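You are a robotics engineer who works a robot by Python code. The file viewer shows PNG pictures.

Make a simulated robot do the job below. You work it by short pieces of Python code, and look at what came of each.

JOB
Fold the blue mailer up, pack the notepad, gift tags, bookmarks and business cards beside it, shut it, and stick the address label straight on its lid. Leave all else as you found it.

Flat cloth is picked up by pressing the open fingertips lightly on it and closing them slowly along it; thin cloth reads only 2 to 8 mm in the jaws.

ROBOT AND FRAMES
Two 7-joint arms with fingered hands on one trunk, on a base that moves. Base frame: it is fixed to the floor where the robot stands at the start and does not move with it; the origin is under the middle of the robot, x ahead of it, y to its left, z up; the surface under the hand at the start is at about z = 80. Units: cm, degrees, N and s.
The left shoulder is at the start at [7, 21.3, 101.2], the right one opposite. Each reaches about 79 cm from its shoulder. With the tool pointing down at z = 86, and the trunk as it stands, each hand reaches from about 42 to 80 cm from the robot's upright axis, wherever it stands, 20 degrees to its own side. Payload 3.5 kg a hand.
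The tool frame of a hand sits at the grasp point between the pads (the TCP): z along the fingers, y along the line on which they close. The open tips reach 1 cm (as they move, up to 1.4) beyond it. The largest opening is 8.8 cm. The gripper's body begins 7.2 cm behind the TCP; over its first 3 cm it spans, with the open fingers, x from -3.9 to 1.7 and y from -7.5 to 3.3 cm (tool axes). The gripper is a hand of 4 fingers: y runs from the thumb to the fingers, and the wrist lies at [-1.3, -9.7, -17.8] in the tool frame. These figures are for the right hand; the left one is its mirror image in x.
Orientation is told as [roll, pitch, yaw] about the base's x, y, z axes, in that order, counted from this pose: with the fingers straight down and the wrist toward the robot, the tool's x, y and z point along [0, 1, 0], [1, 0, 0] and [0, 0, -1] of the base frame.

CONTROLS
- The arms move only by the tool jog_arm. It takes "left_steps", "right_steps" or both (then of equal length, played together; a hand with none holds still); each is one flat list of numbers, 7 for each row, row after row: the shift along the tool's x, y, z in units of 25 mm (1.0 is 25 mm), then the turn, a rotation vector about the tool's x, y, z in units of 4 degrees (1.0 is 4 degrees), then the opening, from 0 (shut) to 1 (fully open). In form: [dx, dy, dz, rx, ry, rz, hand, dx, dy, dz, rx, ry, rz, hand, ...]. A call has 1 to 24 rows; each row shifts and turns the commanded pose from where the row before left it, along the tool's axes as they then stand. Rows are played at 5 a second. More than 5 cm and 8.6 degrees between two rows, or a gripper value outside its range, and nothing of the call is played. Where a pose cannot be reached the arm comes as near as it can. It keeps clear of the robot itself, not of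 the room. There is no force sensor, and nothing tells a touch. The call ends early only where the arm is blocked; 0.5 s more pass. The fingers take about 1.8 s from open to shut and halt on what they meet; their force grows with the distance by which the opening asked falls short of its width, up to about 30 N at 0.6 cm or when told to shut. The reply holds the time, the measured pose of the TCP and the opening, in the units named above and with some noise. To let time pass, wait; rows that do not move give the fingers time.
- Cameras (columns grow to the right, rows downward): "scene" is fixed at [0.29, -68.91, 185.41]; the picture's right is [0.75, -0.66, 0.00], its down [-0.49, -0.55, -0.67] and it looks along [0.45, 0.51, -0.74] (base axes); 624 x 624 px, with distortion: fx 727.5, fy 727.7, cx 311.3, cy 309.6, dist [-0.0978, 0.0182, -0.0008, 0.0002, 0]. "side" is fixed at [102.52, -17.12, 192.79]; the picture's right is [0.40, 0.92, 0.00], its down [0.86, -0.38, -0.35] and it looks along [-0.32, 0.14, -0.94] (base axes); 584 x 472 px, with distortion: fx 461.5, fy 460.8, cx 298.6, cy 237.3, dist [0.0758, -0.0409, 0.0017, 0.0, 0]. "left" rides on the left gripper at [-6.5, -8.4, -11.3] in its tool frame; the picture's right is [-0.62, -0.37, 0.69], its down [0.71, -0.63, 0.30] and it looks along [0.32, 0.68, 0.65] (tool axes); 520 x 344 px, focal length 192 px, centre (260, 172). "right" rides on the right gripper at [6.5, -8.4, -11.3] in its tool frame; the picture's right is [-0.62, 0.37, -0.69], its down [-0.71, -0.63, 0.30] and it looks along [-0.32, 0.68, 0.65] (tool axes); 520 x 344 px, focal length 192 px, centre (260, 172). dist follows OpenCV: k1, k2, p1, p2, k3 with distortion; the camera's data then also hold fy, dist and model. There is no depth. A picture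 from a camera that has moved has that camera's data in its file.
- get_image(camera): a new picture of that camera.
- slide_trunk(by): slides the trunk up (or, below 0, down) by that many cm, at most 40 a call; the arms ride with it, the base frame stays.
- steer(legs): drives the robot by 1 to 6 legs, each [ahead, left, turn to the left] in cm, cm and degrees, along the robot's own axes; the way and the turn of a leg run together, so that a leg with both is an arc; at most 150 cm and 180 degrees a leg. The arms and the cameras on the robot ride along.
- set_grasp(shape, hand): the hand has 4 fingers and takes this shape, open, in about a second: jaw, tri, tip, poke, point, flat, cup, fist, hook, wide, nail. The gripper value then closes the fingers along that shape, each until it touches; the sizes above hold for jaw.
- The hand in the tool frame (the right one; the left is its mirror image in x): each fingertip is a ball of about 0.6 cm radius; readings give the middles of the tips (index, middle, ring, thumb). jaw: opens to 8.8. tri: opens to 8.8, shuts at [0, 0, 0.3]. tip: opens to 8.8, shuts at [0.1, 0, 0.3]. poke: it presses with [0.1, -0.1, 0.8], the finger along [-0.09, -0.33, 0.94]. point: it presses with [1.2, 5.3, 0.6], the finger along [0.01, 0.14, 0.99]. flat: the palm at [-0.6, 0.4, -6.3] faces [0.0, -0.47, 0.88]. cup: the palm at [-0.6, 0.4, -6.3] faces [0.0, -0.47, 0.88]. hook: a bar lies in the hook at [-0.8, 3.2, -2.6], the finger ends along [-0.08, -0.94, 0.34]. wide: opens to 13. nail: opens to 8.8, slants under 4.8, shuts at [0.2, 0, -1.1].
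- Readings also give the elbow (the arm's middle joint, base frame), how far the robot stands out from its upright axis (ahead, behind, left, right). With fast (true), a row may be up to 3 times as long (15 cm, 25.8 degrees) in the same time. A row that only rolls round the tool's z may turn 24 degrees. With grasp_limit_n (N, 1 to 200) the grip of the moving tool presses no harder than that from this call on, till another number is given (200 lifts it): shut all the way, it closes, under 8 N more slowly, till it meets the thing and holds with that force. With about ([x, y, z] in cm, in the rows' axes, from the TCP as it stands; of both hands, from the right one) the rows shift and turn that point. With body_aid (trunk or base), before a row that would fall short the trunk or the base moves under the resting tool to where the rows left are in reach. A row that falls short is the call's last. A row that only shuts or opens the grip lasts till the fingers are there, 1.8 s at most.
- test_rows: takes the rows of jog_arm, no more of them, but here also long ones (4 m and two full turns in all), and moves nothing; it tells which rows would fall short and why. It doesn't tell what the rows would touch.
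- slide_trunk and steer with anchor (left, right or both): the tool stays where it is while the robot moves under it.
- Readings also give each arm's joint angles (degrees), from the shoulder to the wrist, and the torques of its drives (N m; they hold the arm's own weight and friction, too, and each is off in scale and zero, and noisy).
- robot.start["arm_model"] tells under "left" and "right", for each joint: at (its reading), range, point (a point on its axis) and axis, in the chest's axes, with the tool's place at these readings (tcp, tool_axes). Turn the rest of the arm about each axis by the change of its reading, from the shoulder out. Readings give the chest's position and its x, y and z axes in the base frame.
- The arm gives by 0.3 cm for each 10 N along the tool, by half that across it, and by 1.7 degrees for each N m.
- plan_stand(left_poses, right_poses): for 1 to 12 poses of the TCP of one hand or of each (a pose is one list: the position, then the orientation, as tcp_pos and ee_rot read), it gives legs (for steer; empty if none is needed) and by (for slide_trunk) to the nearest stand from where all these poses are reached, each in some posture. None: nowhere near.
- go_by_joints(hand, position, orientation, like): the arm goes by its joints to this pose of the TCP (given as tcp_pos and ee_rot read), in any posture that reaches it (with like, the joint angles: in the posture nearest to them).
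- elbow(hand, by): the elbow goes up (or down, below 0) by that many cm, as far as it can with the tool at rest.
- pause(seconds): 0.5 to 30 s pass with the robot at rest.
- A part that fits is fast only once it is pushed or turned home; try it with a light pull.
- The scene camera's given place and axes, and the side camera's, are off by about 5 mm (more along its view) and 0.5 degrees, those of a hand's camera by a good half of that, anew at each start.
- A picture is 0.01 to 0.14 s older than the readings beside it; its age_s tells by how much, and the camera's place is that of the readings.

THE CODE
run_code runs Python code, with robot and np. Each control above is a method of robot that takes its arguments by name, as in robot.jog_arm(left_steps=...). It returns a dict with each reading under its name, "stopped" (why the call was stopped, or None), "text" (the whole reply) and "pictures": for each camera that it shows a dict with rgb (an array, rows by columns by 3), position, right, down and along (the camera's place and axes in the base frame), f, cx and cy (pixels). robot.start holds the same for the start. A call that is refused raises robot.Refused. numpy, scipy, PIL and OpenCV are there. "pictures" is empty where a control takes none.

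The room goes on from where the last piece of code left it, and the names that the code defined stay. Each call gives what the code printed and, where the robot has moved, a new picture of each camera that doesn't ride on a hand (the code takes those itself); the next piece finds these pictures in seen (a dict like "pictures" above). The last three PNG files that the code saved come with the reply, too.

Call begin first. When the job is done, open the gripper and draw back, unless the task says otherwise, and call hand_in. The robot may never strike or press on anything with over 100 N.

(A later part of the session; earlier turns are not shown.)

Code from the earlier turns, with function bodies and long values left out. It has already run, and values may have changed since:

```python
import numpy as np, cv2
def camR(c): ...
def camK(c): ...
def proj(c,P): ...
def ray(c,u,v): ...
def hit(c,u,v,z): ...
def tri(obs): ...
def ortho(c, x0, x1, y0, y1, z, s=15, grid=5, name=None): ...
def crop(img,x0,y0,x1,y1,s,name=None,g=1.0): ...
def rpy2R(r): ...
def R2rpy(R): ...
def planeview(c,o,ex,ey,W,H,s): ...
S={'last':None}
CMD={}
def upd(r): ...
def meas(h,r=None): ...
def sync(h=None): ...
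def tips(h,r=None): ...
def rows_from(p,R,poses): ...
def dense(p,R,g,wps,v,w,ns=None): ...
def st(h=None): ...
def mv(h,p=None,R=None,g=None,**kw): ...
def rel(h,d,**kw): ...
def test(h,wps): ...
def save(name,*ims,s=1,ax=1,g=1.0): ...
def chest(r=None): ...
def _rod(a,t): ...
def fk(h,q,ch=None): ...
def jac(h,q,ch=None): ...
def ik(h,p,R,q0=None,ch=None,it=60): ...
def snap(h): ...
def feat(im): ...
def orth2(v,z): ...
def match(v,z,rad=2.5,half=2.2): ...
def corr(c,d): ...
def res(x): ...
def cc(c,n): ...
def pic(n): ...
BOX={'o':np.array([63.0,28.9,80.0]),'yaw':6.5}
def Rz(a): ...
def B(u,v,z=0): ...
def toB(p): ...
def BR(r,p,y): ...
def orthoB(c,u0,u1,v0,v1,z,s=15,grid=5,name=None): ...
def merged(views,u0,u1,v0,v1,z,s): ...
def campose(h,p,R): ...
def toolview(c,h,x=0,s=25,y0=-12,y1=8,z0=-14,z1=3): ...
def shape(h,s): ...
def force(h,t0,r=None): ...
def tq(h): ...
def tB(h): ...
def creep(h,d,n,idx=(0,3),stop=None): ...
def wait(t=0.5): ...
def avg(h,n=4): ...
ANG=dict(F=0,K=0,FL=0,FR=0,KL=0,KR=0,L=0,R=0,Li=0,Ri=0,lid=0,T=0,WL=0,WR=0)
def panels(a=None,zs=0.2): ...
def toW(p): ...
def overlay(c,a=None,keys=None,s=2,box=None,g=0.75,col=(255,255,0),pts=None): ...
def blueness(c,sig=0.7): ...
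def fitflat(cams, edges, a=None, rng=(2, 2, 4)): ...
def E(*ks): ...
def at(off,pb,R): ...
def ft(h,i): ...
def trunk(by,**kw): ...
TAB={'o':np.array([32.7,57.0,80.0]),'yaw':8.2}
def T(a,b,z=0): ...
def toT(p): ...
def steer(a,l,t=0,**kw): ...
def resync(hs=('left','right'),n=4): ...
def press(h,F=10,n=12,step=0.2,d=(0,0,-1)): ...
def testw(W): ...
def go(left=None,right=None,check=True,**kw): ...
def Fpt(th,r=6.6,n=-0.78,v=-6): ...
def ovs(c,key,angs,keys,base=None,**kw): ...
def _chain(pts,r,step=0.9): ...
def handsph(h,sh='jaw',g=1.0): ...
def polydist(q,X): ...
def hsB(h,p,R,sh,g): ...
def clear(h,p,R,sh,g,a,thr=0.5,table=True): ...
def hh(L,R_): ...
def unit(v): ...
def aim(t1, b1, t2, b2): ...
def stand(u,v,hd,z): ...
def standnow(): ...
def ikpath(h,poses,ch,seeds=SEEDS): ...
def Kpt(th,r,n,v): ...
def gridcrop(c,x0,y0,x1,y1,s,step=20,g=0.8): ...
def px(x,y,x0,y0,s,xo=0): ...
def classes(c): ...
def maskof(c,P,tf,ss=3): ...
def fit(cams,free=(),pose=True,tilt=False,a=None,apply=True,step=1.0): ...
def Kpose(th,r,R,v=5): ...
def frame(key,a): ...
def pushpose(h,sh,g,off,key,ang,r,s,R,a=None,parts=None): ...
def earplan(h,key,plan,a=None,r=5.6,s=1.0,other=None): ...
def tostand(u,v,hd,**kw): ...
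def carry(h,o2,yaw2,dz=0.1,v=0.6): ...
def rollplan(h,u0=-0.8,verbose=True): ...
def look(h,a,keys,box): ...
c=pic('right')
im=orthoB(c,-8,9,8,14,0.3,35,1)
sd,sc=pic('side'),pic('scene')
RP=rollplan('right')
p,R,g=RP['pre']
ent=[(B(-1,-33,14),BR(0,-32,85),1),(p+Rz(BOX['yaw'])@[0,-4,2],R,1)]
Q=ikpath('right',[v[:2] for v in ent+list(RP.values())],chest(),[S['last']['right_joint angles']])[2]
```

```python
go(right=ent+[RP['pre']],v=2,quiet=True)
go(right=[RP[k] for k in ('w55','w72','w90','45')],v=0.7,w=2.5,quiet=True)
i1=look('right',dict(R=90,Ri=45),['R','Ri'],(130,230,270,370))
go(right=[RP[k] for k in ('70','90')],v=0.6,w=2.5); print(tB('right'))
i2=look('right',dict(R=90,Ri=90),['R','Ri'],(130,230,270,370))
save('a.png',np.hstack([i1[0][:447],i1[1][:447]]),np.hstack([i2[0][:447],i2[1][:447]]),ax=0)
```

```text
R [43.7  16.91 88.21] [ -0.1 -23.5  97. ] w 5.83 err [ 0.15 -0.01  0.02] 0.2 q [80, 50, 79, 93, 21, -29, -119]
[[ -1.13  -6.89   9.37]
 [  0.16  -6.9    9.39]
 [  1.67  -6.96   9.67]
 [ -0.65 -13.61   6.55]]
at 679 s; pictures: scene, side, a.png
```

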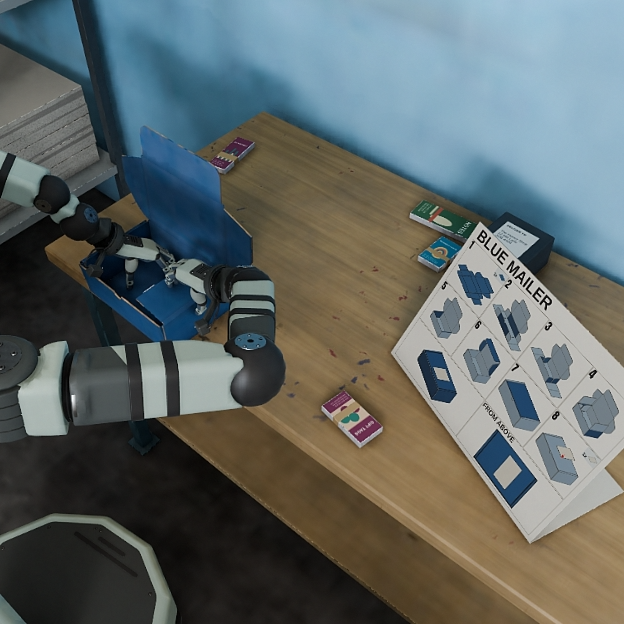

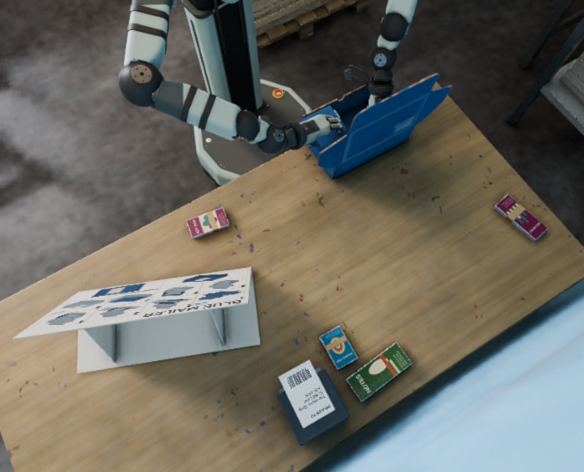

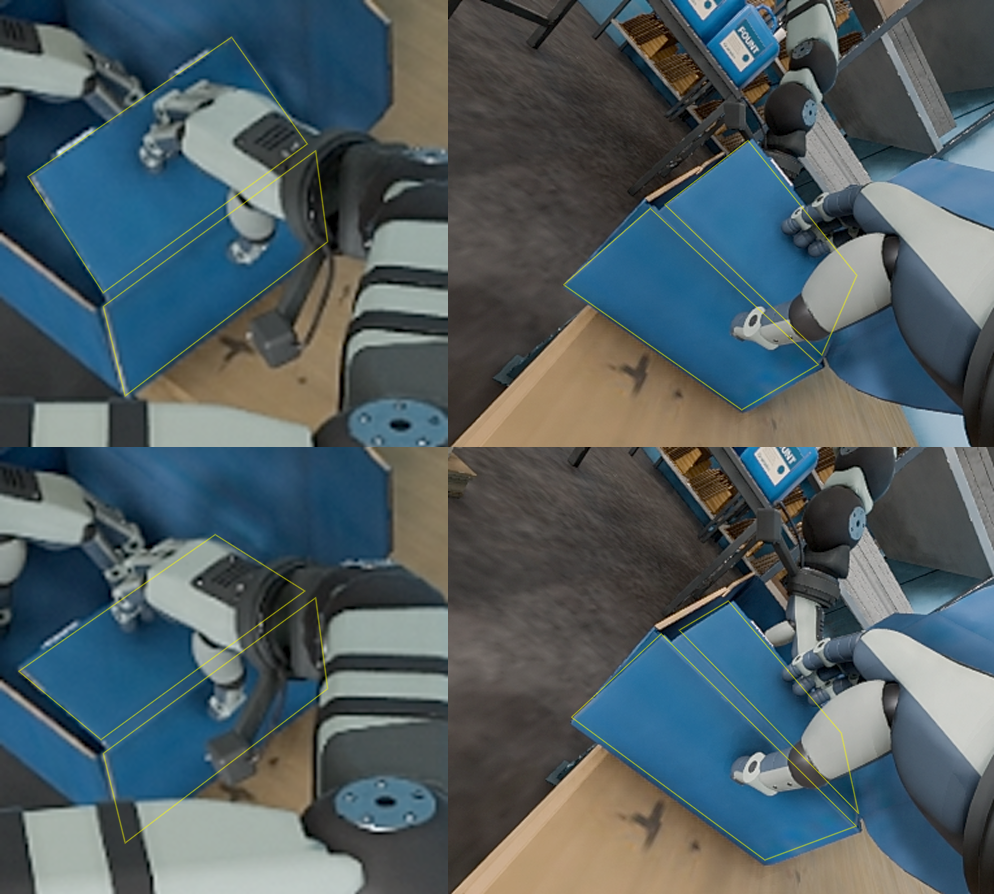

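```python
go(right=[RP[k] for k in ('112','135')],v=0.5,w=2.5,quiet=True)
go(right=[RP[k] for k in ('158','172')],v=0.35,w=2); wait(); print(tB('right'))
a=crop(pic('left')['rgb'],120,0,520,150,2,g=0.6)
p,R,g=RP['172']; p2=B(-0.8,-12.25,3.2)
go(right=[(p2,R,0.1)],v=0.2); mv('right',g=0.0,grasp_limit_n=30); wait(); print(tB('right'))
b=crop(pic('left')['rgb'],120,0,520,150,2,g=0.6)
save('a.png',a,b,ax=0)
```

```text
R [43.89 15.44 83.96] [-0.1  0.9 96.4] w 2.52 err [0.15 0.1  0.52] 0.7 q [89, 39, 70, 91, 37, -16, -115]
[[ -1.11 -10.12   3.62]
 [  0.26  -9.99   3.69]
 [  1.64 -10.11   3.87]
 [ -0.61 -13.2    3.88]]
R [43.73 15.39 83.81] [-0.3  1.1 97. ] w 2.08 err [-0.05  0.41  0.61] 0.5 q [90, 40, 70, 91, 37, -16, -115]
R [43.75 15.37 83.81] [-0.3  1.1 97.1] w 2.06 err [-0.03  0.39  0.61] 0.5 q [90, 40, 70, 91, 37, -16, -115]
[[ -1.15 -10.28   3.61]
 [  0.19 -10.17   3.65]
 [  1.58 -10.24   3.73]
 [ -0.88 -13.14   3.74]]
at 687 s; pictures: scene, side, a.png
```

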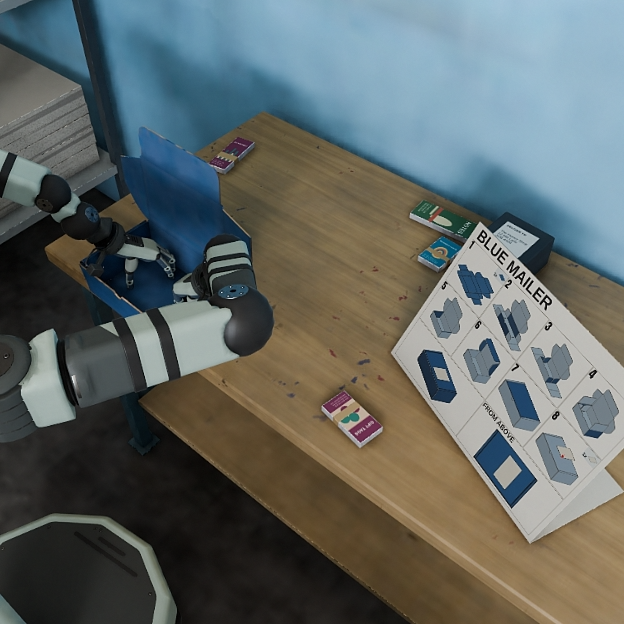

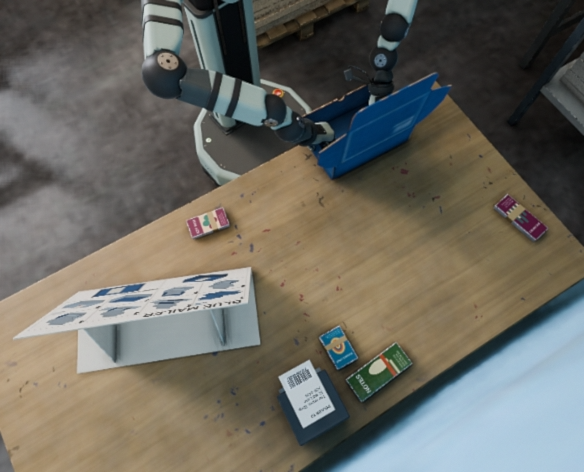

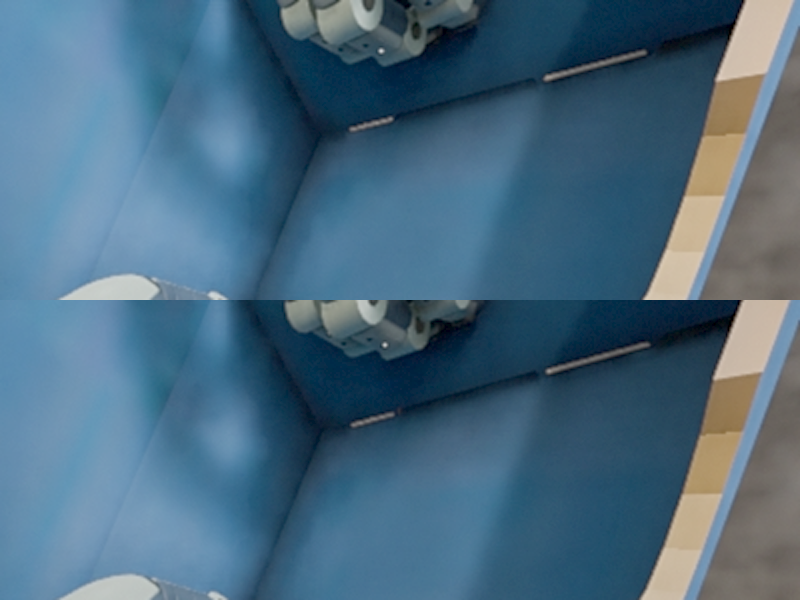

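```python
go(right=[(B(-0.8,-11.9,3.6),None,0.0)],grasp_limit_n=200); wait(1); st('right'); print(tB('right'))
a=crop(pic('left')['rgb'],120,0,520,150,2,g=0.6)
go(right=[(B(-0.8,-11.9,3.6),None,0.45)]); wait(1)
b=crop(pic('left')['rgb'],120,0,520,150,2,g=0.6)
save('a.png',a,b,ax=0)
```

```text
R [43.77 15.35 83.81] [-0.2  1.4 96.8] w 1.97 err [0.03 0.03 0.21] 0.2 q [90, 39, 70, 91, 38, -16, -115]
R [43.78 15.33 83.78] [-0.2  1.6 96.7] w 1.86 err [0.04 0.01 0.18] 0.3 q [90, 39, 70, 91, 38, -16, -115]
[[ -1.08 -10.74   3.63]
 [  0.18 -10.62   3.7 ]
 [  1.52 -10.6    3.8 ]
 [ -0.73 -13.08   3.65]]
R [43.77 15.25 83.52] [-0.1  1.6 96.6] w 3.97 err [ 0.03 -0.07 -0.08] 0.3 q [89, 39, 70, 91, 37, -16, -115]
at 691 s; pictures: scene, side, a.png
```

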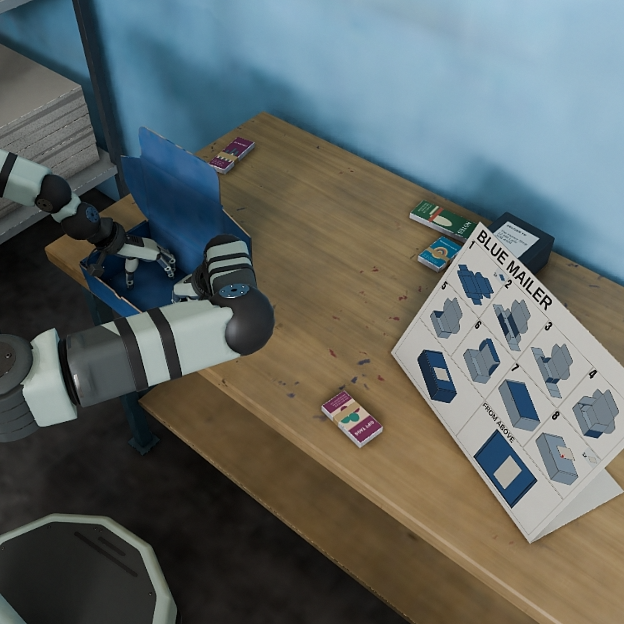

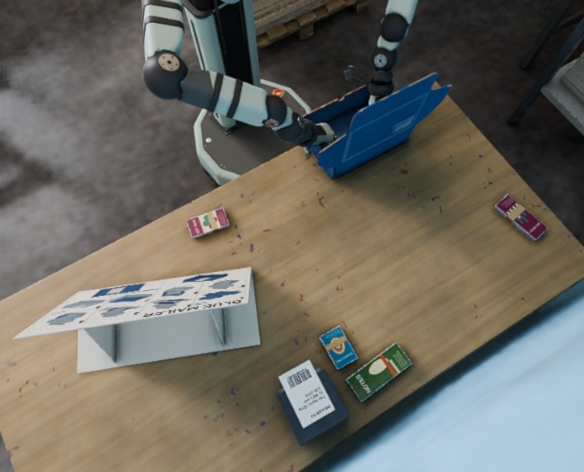

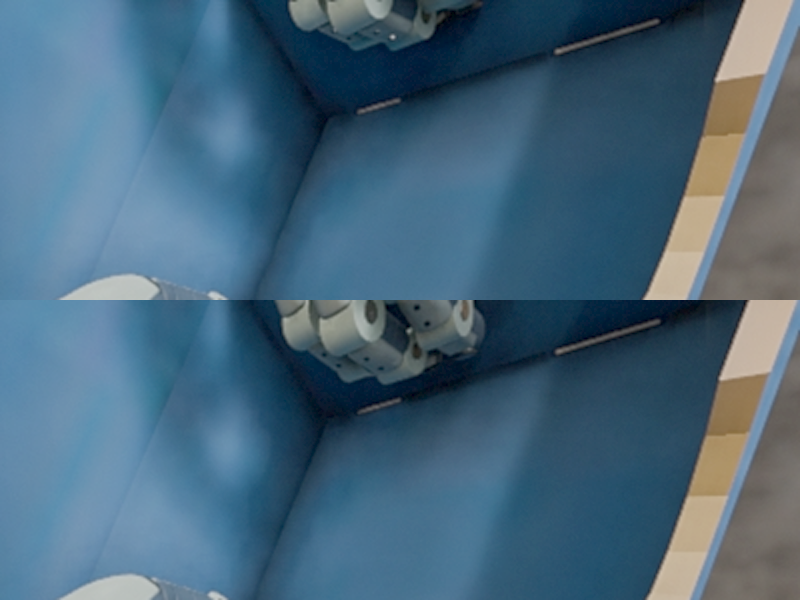

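```python
c=pic('left'); i0=orthoB(c,-8,9,-14,-9,0.3,40,1)
go(right=[(B(-0.8,-12.1,2.8),None,0.45)],quiet=True); mv('right',g=0.0); wait(1); print(tB('right'))
go(right=[(CMD['right'][0]+[0,0,0.3],None,0.0)]); wait(1); st('right'); print(tB('right'))
mv('right',g=0.45); wait(1)
go(right=[(B(-0.8,-12.1,11),None,0.45)],v=1.5,quiet=True); wait()
c=pic('left'); i1=orthoB(c,-8,9,-14,-9,0.3,40,1)
save('a.png',i0,i1,crop(c['rgb'],120,0,520,150,2.2),g=0.6)
```

```text
R [43.95 15.14 82.68] [-0.1  1.7 96.6] w 1.47 err [ 0.19  0.01 -0.12] 0.4 q [89, 39, 69, 90, 37, -16, -116]
[[ -1.21 -11.33   2.48]
 [  0.03 -11.27   2.42]
 [  1.39 -11.21   2.69]
 [ -0.94 -12.99   2.52]]
R [43.76 14.93 82.74] [ 0.2  1.8 96.7] w 0.94 err [-0.   -0.2  -0.36] 0.5 q [89, 39, 69, 90, 37, -16, -115]
R [43.72 15.   82.74] [ 0.1  1.7 96.8] w 0.94 err [-0.04 -0.13 -0.36] 0.3 q [89, 39, 69, 90, 37, -16, -116]
[[ -1.15 -11.3    2.58]
 [  0.09 -11.25   2.52]
 [  1.45 -11.18   2.8 ]
 [ -0.88 -12.96   2.62]]
R [43.9  14.99 83.04] [ 0.   1.6 96.7] w 3.87 err [ 0.14 -0.14 -0.06] 0.2 q [89, 39, 69, 90, 37, -16, -115]
at 701 s; pictures: scene, side, a.png
```

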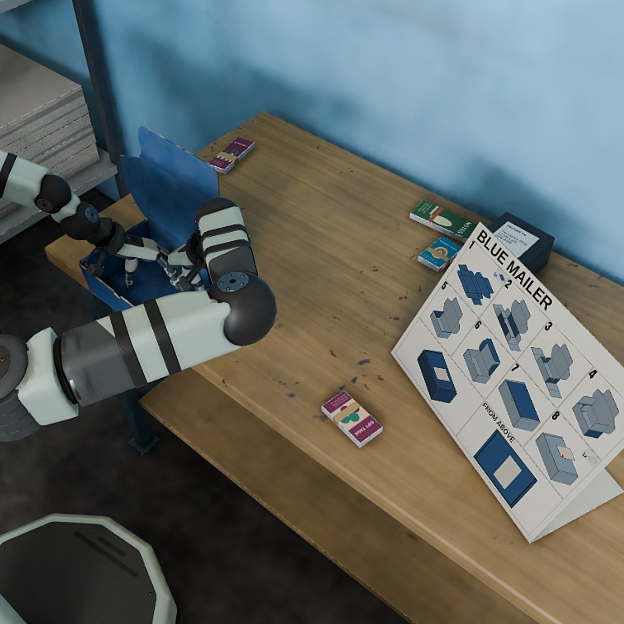

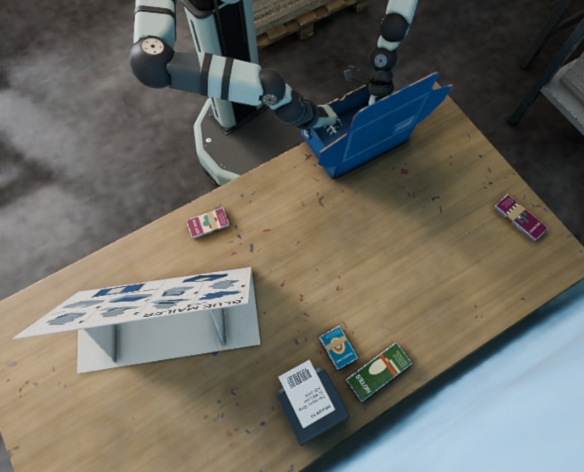

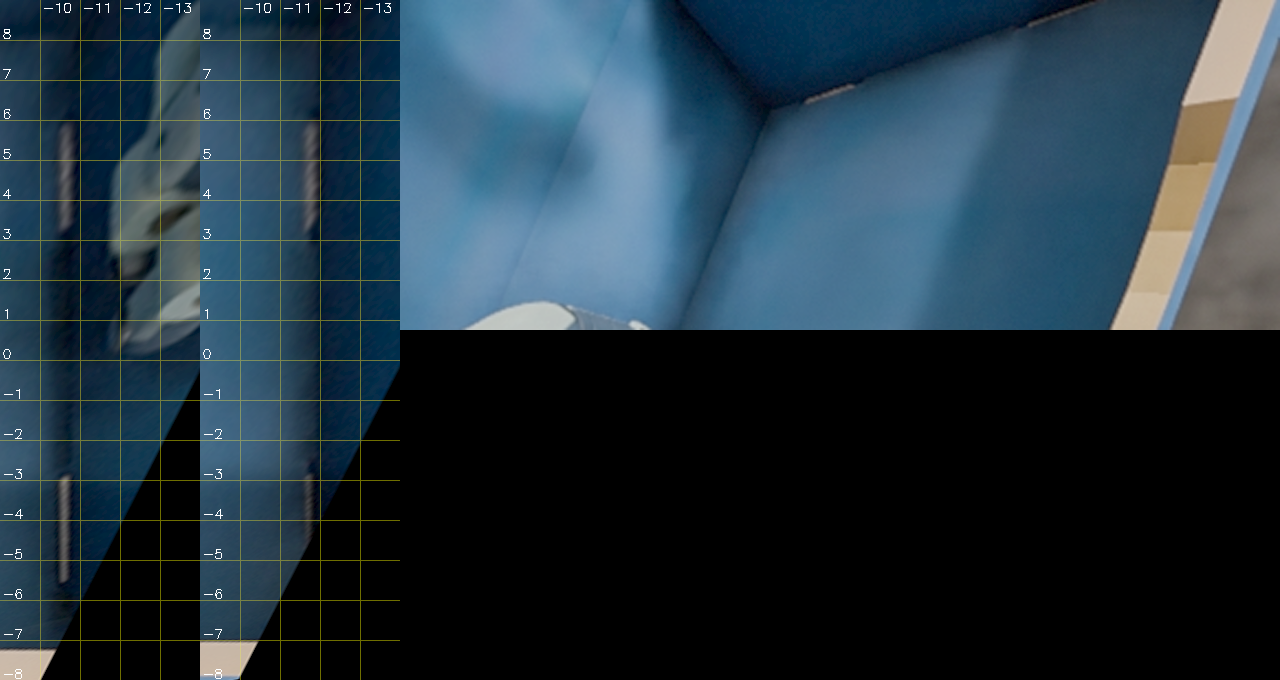

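```python
ANG.update(R=90,Ri=180)
go(right=[(B(-3,-14,15),BR(0,0,60),0.6)],left=[(CMD['left'][0]+[0,0,2],None),(B(-0.5,5,12),None,0.45),(B(-0.8,12.0,12),BR(0,1.5,-90))],v=2)
go(left=[(B(-0.8,12.0,2.8),None)],v=1.2); print(tB('left'))
mv('left',g=0.0); wait(1); st('left'); print(tB('left'))
go(left=[(CMD['left'][0]+[0,0,0.3],None,0.0)]); wait(1); st('left'); print(tB('left'))
mv('left',g=0.45); wait(1)
go(left=[(B(-0.8,12.0,11),None,0.45),(B(-4,22,16),BR(0,0,-55))],v=1.5,quiet=True)
```

```text
L [40.74 39.14 92.09] [  0.    1.7 -83.1] w 3.96 err [-0.15  0.09  0.09] 0.2 q [109, 28, 49, 77, 29, -47, -121]
R [41.81 13.07 95.1 ] [ 0.   0.  66.8] w 5.21 err [0.01 0.09 0.1 ] 0.0 q [102, 53, 78, 118, 49, 4, -76]
L [40.92 39.22 82.93] [ -0.2   1.7 -83.1] w 3.96 err [0.03 0.17 0.13] 0.3 q [97, 25, 48, 69, 24, -43, -125]
[[-1.29  9.56  2.53]
 [ 0.24  9.62  2.51]
 [ 1.59  9.62  2.82]
 [-0.8  14.87  2.67]]
L [40.91 39.25 82.89] [ -0.2   1.7 -83.2] w 0.5 err [0.02 0.2  0.09] 0.3 q [97, 25, 48, 69, 24, -44, -125]
L [41.03 39.13 82.89] [ -0.2   1.7 -83.2] w 0.28 err [0.14 0.08 0.09] 0.3 q [97, 25, 48, 69, 24, -44, -125]
[[-1.21 11.44  2.5 ]
 [-0.14 11.5   2.57]
 [ 1.67 11.53  2.83]
 [-0.84 12.95  2.73]]
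L [41.03 39.13 83.02] [ -0.2   1.7 -83.2] w 0.27 err [ 0.14  0.08 -0.08] 0.3 q [97, 25, 48, 70, 25, -44, -125]
L [41.04 39.14 83.01] [ -0.2   1.7 -83.2] w 0.18 err [ 0.15  0.09 -0.09] 0.3 q [97, 25, 48, 70, 25, -44, -125]
[[-1.15 11.45  2.67]
 [ 0.64 11.47  2.76]
 [ 1.68 11.54  2.95]
 [-0.82 13.    2.92]]
L [41.05 39.14 83.03] [ -0.1   1.7 -83.2] w 3.98 err [ 0.16  0.09 -0.07] 0.2 q [97, 25, 48, 70, 25, -44, -125]
at 719 s; pictures: scene, side
```

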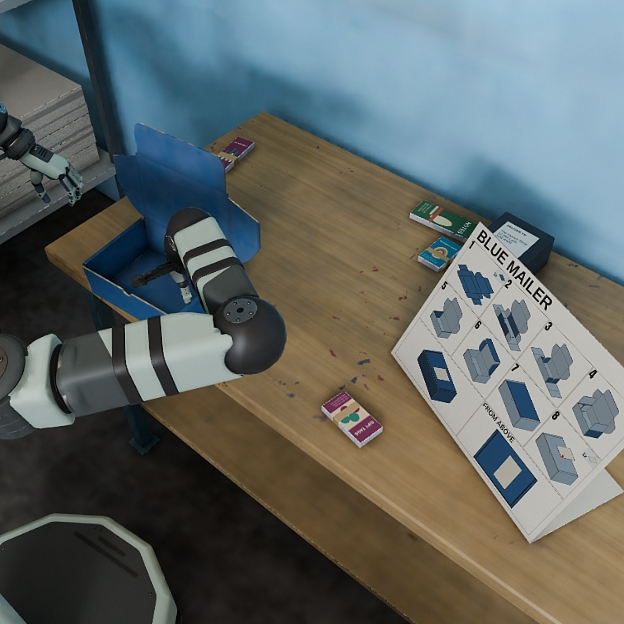

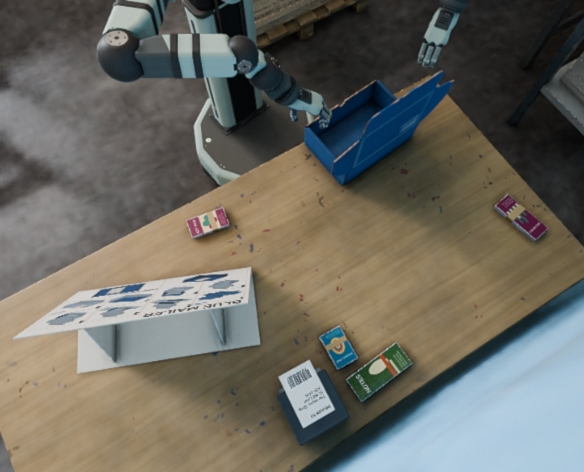

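```python
sd,sc=pic('side'),pic('scene'); BOX['yaw']+=7; fit([sd,sc],free=('K','F','lid'))
go(right=[(B(-2,-4,12),BR(0,5,35),0.5)],left=[(B(-5,26,18),None)],v=2.5,quiet=True); wait(); a=pic('right')
go(right=[(B(-4,-22,16),BR(0,0,55),0.5)],v=2.5,quiet=True); go(left=[(B(-2,4,12),BR(0,5,-35),0.5)],v=2.5,quiet=True); wait(); b=pic('left')
save('a.png',orthoB(a,-8,9,9,14,0.3,35,1),orthoB(b,-8,9,-14,-9,0.3,35,1),np.vstack([crop(a['rgb'],50,20,350,180,2),crop(b['rgb'],170,20,470,180,2)]),g=0.6)
```

```text
fit {'x': 1.54, 'y': 0.54, 'yaw': 0.52, 'K': 85.34, 'F': 88.14, 'lid': 2.05}
  box [44.65 27.77 80.  ] 14.4 table [  7.66 -30.63]
at 727 s; pictures: scene, side, a.png
```

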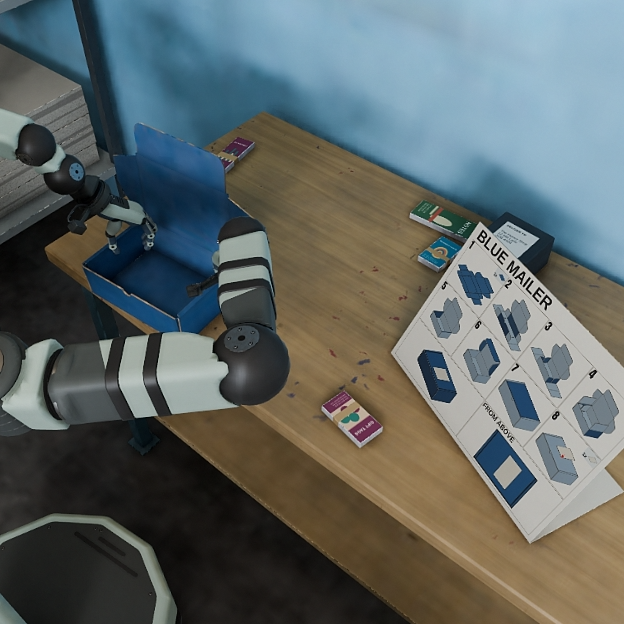

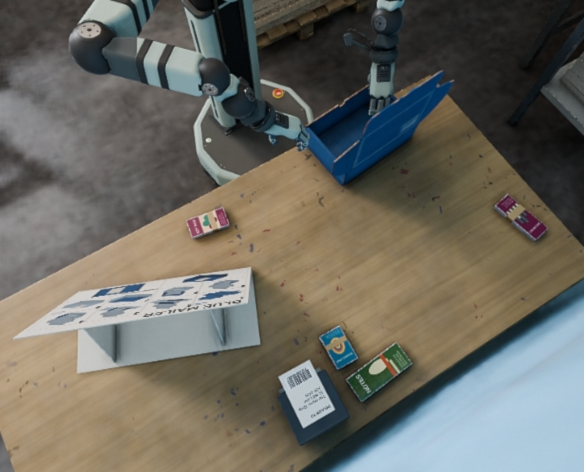

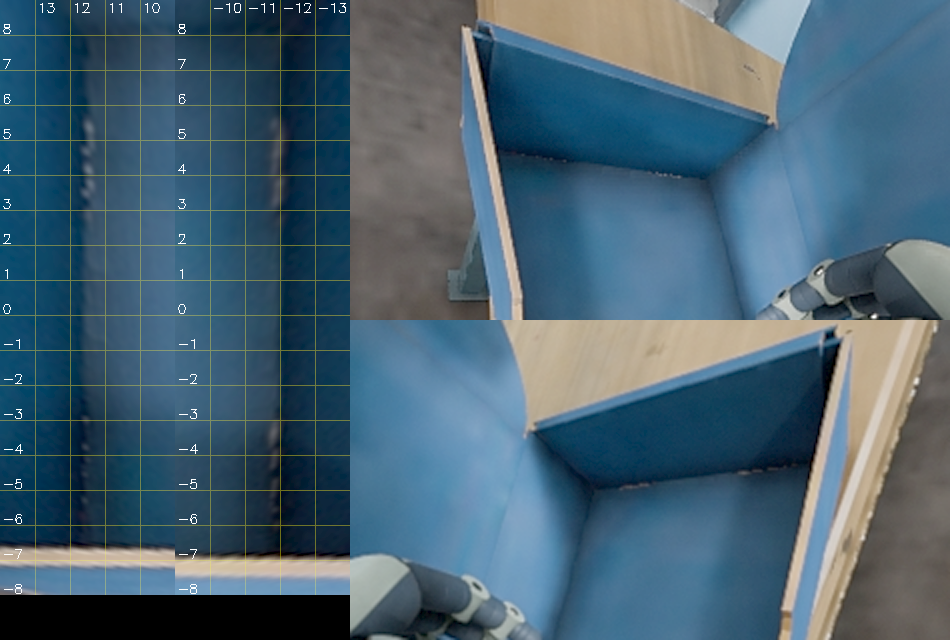

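```python
R=BR(0,0,-7)
go(left=[(B(-8.4,3,13),R,0.45),(B(-8.4,3,4.2),R)],v=2,quiet=True)
mv('left',g=0,grasp_limit_n=15,quiet=True); wait()
sd,sc=pic('side'),pic('scene'); fit([sd,sc])
carry('left',T(15.5,-30.5),7.5,dz=0.1); wait()
mv('left',g=0.45,grasp_limit_n=200,quiet=True); wait()
go(left=[(CMD['left'][0]+[0,0,9],None),(B(-12,24,16),BR(0,0,-35))],v=2.5,quiet=True)
sd,sc=pic('side'),pic('scene'); fit([sd,sc],free=('K','F','lid'))
```

```text
fit {'x': -0.18, 'y': 0.22, 'yaw': 2.37}
  box [44.47 27.99 80.  ] 16.7 table [  7.51 -30.39]
L [43.96 31.23 84.34] [ 0.2  0.1 -2. ] w 0.0 err [0.06 0.21 0.04] 0.3 q [100, 16, 53, 96, 36, 26, -33]
fit {'x': 0.14, 'y': 0.43, 'yaw': 3.84, 'K': 86.63, 'F': 89.2, 'lid': 0.12}
  box [52.53 29.46 80.  ] 11.3 table [ 15.7  -30.09]
at 742 s; pictures: scene, side
```

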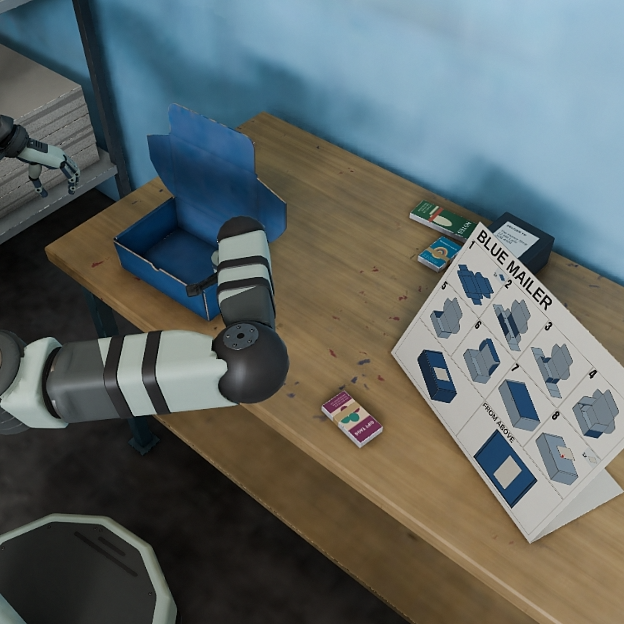

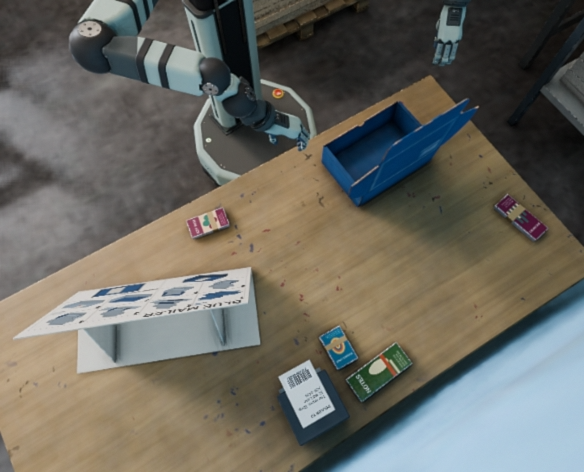

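```python
print('leg foot',toT(hit(sc,145,447,0)),'shelf',[toT(hit(sc,140,402,z))[:2] for z in (15,20,25)],[toT(hit(sc,400,612,z))[:2] for z in (15,20,25)])
def tstand(a,b,hd,z): p=T(a,b); p[2]=z; return p,Rz(8.2+hd)
NP=[(np.array([102.6,5,z]),rpy2R([0,0,10])) for z in (88,81.1)]
for sp in ((-29,-45,35,103),(-29,-42,45,103),(-29,-45,45,108),(-29,-40,55,103)):
    e,m,Q=ikpath('right',NP,tstand(*sp)); print(sp,tstand(*sp)[0],round(e,2),round(m),Q[-1].round(),fk('right',Q[-1],tstand(*sp))[2][[1,3,5]].round().tolist())
r=robot.plan_stand(right_poses=[[102.6,5,81.1,0,0,10],[102.6,5,88,0,0,10]]); print(r['text'])
```

```text
leg foot [  4.61  -6.22 -80.  ] shelf [array([ 9.23, -2.85]), array([ 7.51, -6.3 ]), array([ 5.78, -9.74])] [array([  8.98, -95.  ]), array([  7.26, -95.73]), array([  5.55, -96.47])]
(-29, -45, 35, 103) [ 10.41   8.32 103.  ] 14.61 9 [ 90.  42.  -6.  11. -26. -48.  15.] [[30.0, -3.0, 103.0], [59.0, -2.0, 100.0], [88.0, 2.0, 98.0]]
(-29, -42, 45, 103) [  9.99  11.29 103.  ] 10.22 8 [ 89.  58.  -5.  10. -26. -46.  12.] [[31.0, 4.0, 103.0], [60.0, 1.0, 100.0], [89.0, 1.0, 97.0]]
(-29, -45, 45, 108) [ 10.41   8.32 108.  ] 7.71 9 [ 84.  52.  28.  11.  15. -37. -31.] [[32.0, 1.0, 108.0], [61.0, 2.0, 103.0], [90.0, 2.0, 98.0]]
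(-29, -40, 55, 103) [  9.7   13.27 103.  ] 7.71 0 [  81.   73.  147.    2.   38.   28. -146.] [[32.0, 10.0, 103.0], [61.0, 6.0, 104.0], [89.0, 4.0, 98.0]]
legs: [[22.5, -7.5, 0.0], [0.0, 0.0, 60.0]]
by: -10.0
at 742 s; pictures: scene, side
```

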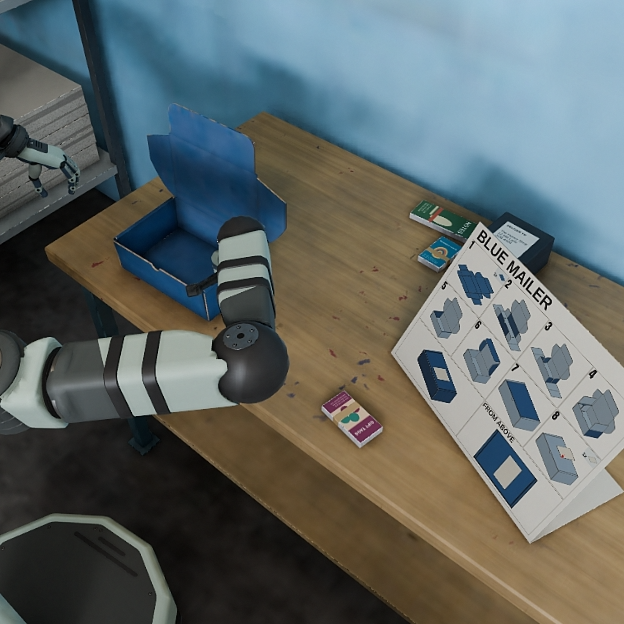

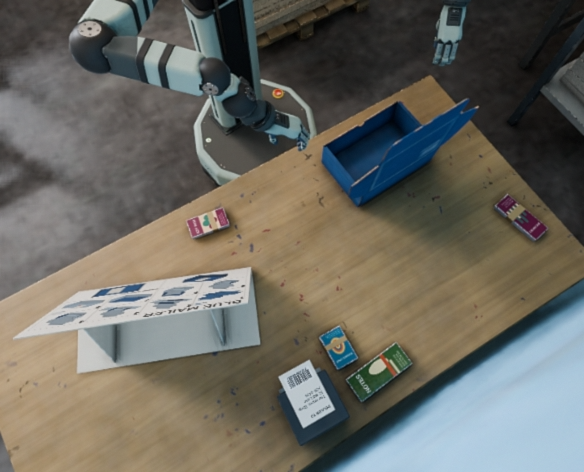

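```python
src=r'''
def totable(a,b,hd,**kw):
    q=toB(T(a,b)); tostand(q[0],q[1],TAB['yaw']+hd-BOX['yaw'],**kw); c=toT(S['last']['chest position']); print('table stand',c[:2],S['last']['robot x, y, heading'][2]-TAB['yaw'])
def RB(x,y,z):
    c=np.array(S['last']['chest position']); p=c+Rz(S['last']['robot x, y, heading'][2])@[x,y,0]; p[2]=z; return p
def RR(r,p,y): return rpy2R([r,p,y+S['last']['robot x, y, heading'][2]])
'''
open('lib12.py','a').write(src); exec(src)
go(right=[([60,0,98],[0,0,30],0.95),([68,0,98],[0,0,15])],left=[(RB(47,24,104),RR(0,0,-15))],v=3)
totable(-36,-43,40,anchor='right'); st(); print(S['last']['right_elbow'])
```

```text
L [ 32.03  48.61 104.09] [ 0.1 -0.3  0.9] w 3.97 err [0.08 0.14 0.09] 0.4 q [141, 60, 49, 124, 55, 4, -43]
R [67.96  0.21 97.91] [-0.1 -0.2 15.1] w 8.17 err [-0.04  0.21 -0.09] 0.2 q [103, 37, 70, 56, 51, -1, -66]
leg [ 6.65 -7.83] 32.0 ends at table a,b [-36. -43.]
steer None [2.92, 9.63, 48.3]
[-52.5  -9.9  37.  118.1]
table stand [-36.15 -42.88] 40.099999999999994
L [ 16.68  60.63 104.05] [ 0.  -0.4 32.9] w 3.97 err [0.29 0.22 0.05] 0.6 q [141, 59, 49, 124, 54, 4, -44]
R [67.99  0.31 98.14] [ 0.1 -0.2 15.4] w 8.17 err [-0.01  0.31  0.14] 0.5 q [121, 106, 78, 112, 79, 24, -57]
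[42.34, -21.82, 114.92]
at 750 s; pictures: scene, side
```

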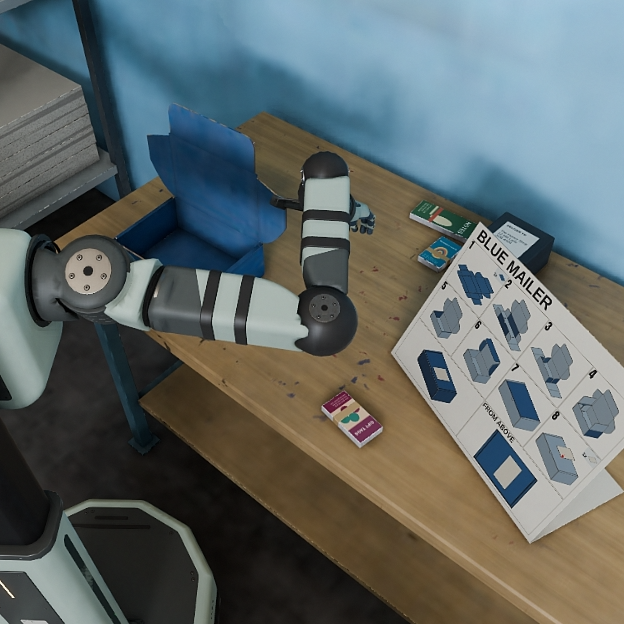

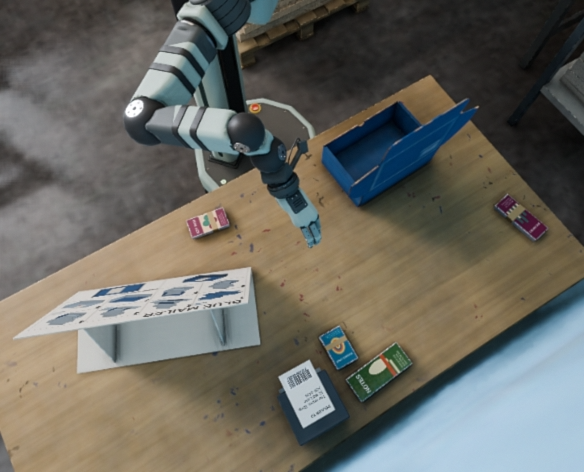

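```python
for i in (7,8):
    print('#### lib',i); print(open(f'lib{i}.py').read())
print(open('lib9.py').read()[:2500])
sd=pic('side'); sc=pic('scene'); save('a.png',sd,s=2); save('b.png',sc,s=1.6); save('c.png',pic('right'),s=2)
```

```text
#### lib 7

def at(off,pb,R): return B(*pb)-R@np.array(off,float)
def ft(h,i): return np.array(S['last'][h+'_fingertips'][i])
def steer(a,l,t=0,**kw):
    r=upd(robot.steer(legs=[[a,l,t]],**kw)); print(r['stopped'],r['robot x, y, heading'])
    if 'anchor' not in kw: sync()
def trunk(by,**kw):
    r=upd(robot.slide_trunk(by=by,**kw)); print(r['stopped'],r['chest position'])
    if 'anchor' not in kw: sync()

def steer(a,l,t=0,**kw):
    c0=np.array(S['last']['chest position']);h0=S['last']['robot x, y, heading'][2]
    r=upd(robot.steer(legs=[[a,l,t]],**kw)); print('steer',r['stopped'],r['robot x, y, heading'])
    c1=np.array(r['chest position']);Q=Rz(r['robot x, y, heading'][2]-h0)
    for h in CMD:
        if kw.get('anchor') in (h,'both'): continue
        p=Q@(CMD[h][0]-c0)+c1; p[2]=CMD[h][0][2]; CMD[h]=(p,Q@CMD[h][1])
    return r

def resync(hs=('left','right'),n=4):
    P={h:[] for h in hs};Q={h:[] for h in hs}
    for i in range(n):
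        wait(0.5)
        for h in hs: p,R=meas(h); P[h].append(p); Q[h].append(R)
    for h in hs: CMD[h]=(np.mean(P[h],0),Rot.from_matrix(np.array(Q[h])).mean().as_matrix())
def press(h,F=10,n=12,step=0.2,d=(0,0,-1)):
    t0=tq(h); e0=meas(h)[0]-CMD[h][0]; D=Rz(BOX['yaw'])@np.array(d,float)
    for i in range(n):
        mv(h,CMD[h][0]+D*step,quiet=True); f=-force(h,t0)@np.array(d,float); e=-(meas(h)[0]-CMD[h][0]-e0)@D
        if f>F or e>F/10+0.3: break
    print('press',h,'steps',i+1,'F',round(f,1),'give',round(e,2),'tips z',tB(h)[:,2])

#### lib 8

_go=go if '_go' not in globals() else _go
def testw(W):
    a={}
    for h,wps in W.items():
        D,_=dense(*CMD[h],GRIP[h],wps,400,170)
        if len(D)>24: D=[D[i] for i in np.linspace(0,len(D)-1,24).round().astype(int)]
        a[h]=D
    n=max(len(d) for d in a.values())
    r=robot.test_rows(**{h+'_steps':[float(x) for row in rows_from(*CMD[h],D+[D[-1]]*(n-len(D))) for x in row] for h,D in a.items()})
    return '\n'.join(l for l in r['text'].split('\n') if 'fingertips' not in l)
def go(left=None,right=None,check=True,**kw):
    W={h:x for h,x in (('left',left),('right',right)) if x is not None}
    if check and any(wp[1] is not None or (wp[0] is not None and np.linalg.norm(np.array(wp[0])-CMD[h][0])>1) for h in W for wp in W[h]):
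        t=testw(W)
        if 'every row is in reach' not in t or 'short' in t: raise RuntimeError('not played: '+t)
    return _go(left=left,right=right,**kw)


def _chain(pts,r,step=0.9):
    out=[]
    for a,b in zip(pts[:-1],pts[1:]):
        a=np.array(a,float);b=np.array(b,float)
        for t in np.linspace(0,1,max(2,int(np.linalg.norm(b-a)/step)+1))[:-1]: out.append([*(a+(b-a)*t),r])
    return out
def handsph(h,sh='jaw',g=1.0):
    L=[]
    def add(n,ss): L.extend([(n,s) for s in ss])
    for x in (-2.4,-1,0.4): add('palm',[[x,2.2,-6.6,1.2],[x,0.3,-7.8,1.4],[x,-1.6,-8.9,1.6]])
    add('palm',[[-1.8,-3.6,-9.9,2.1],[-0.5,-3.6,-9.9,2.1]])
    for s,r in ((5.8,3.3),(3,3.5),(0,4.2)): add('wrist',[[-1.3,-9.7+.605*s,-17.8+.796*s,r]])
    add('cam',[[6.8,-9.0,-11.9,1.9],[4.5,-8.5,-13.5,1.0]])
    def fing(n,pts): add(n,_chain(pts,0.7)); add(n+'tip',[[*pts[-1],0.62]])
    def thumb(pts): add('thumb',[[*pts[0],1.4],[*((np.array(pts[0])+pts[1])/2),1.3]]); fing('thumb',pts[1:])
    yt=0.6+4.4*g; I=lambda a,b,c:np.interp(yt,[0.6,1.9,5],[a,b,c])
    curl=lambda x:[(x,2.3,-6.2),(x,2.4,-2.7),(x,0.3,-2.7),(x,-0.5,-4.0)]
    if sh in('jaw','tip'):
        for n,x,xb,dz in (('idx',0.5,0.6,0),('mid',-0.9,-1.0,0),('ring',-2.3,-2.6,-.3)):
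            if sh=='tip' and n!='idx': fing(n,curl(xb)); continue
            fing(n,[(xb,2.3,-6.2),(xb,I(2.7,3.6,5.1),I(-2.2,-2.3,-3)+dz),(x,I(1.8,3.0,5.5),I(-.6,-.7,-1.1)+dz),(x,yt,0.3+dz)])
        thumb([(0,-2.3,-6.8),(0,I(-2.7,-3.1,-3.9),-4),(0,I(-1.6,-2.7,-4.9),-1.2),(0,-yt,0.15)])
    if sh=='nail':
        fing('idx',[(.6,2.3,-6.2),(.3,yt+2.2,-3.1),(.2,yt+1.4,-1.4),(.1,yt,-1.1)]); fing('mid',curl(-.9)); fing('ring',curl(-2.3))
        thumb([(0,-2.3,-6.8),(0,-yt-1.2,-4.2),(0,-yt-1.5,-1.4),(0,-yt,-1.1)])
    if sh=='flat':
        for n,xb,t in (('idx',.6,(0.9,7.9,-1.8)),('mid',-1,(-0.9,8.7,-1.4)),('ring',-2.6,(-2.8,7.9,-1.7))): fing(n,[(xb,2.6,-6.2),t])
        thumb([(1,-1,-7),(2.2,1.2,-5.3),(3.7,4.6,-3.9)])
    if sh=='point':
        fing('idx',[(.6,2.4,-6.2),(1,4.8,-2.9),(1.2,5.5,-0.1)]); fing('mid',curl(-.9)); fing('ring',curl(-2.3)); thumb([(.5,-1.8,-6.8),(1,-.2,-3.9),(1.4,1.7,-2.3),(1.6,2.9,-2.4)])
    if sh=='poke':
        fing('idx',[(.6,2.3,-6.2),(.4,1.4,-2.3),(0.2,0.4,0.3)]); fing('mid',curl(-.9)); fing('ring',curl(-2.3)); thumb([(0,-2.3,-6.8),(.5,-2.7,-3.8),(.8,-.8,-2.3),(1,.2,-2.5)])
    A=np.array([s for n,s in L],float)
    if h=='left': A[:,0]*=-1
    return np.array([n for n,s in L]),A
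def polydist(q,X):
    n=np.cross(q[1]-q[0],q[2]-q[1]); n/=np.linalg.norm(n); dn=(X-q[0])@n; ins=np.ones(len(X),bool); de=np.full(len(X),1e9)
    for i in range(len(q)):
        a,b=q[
at 750 s; pictures: a.png, b.png, c.png
```

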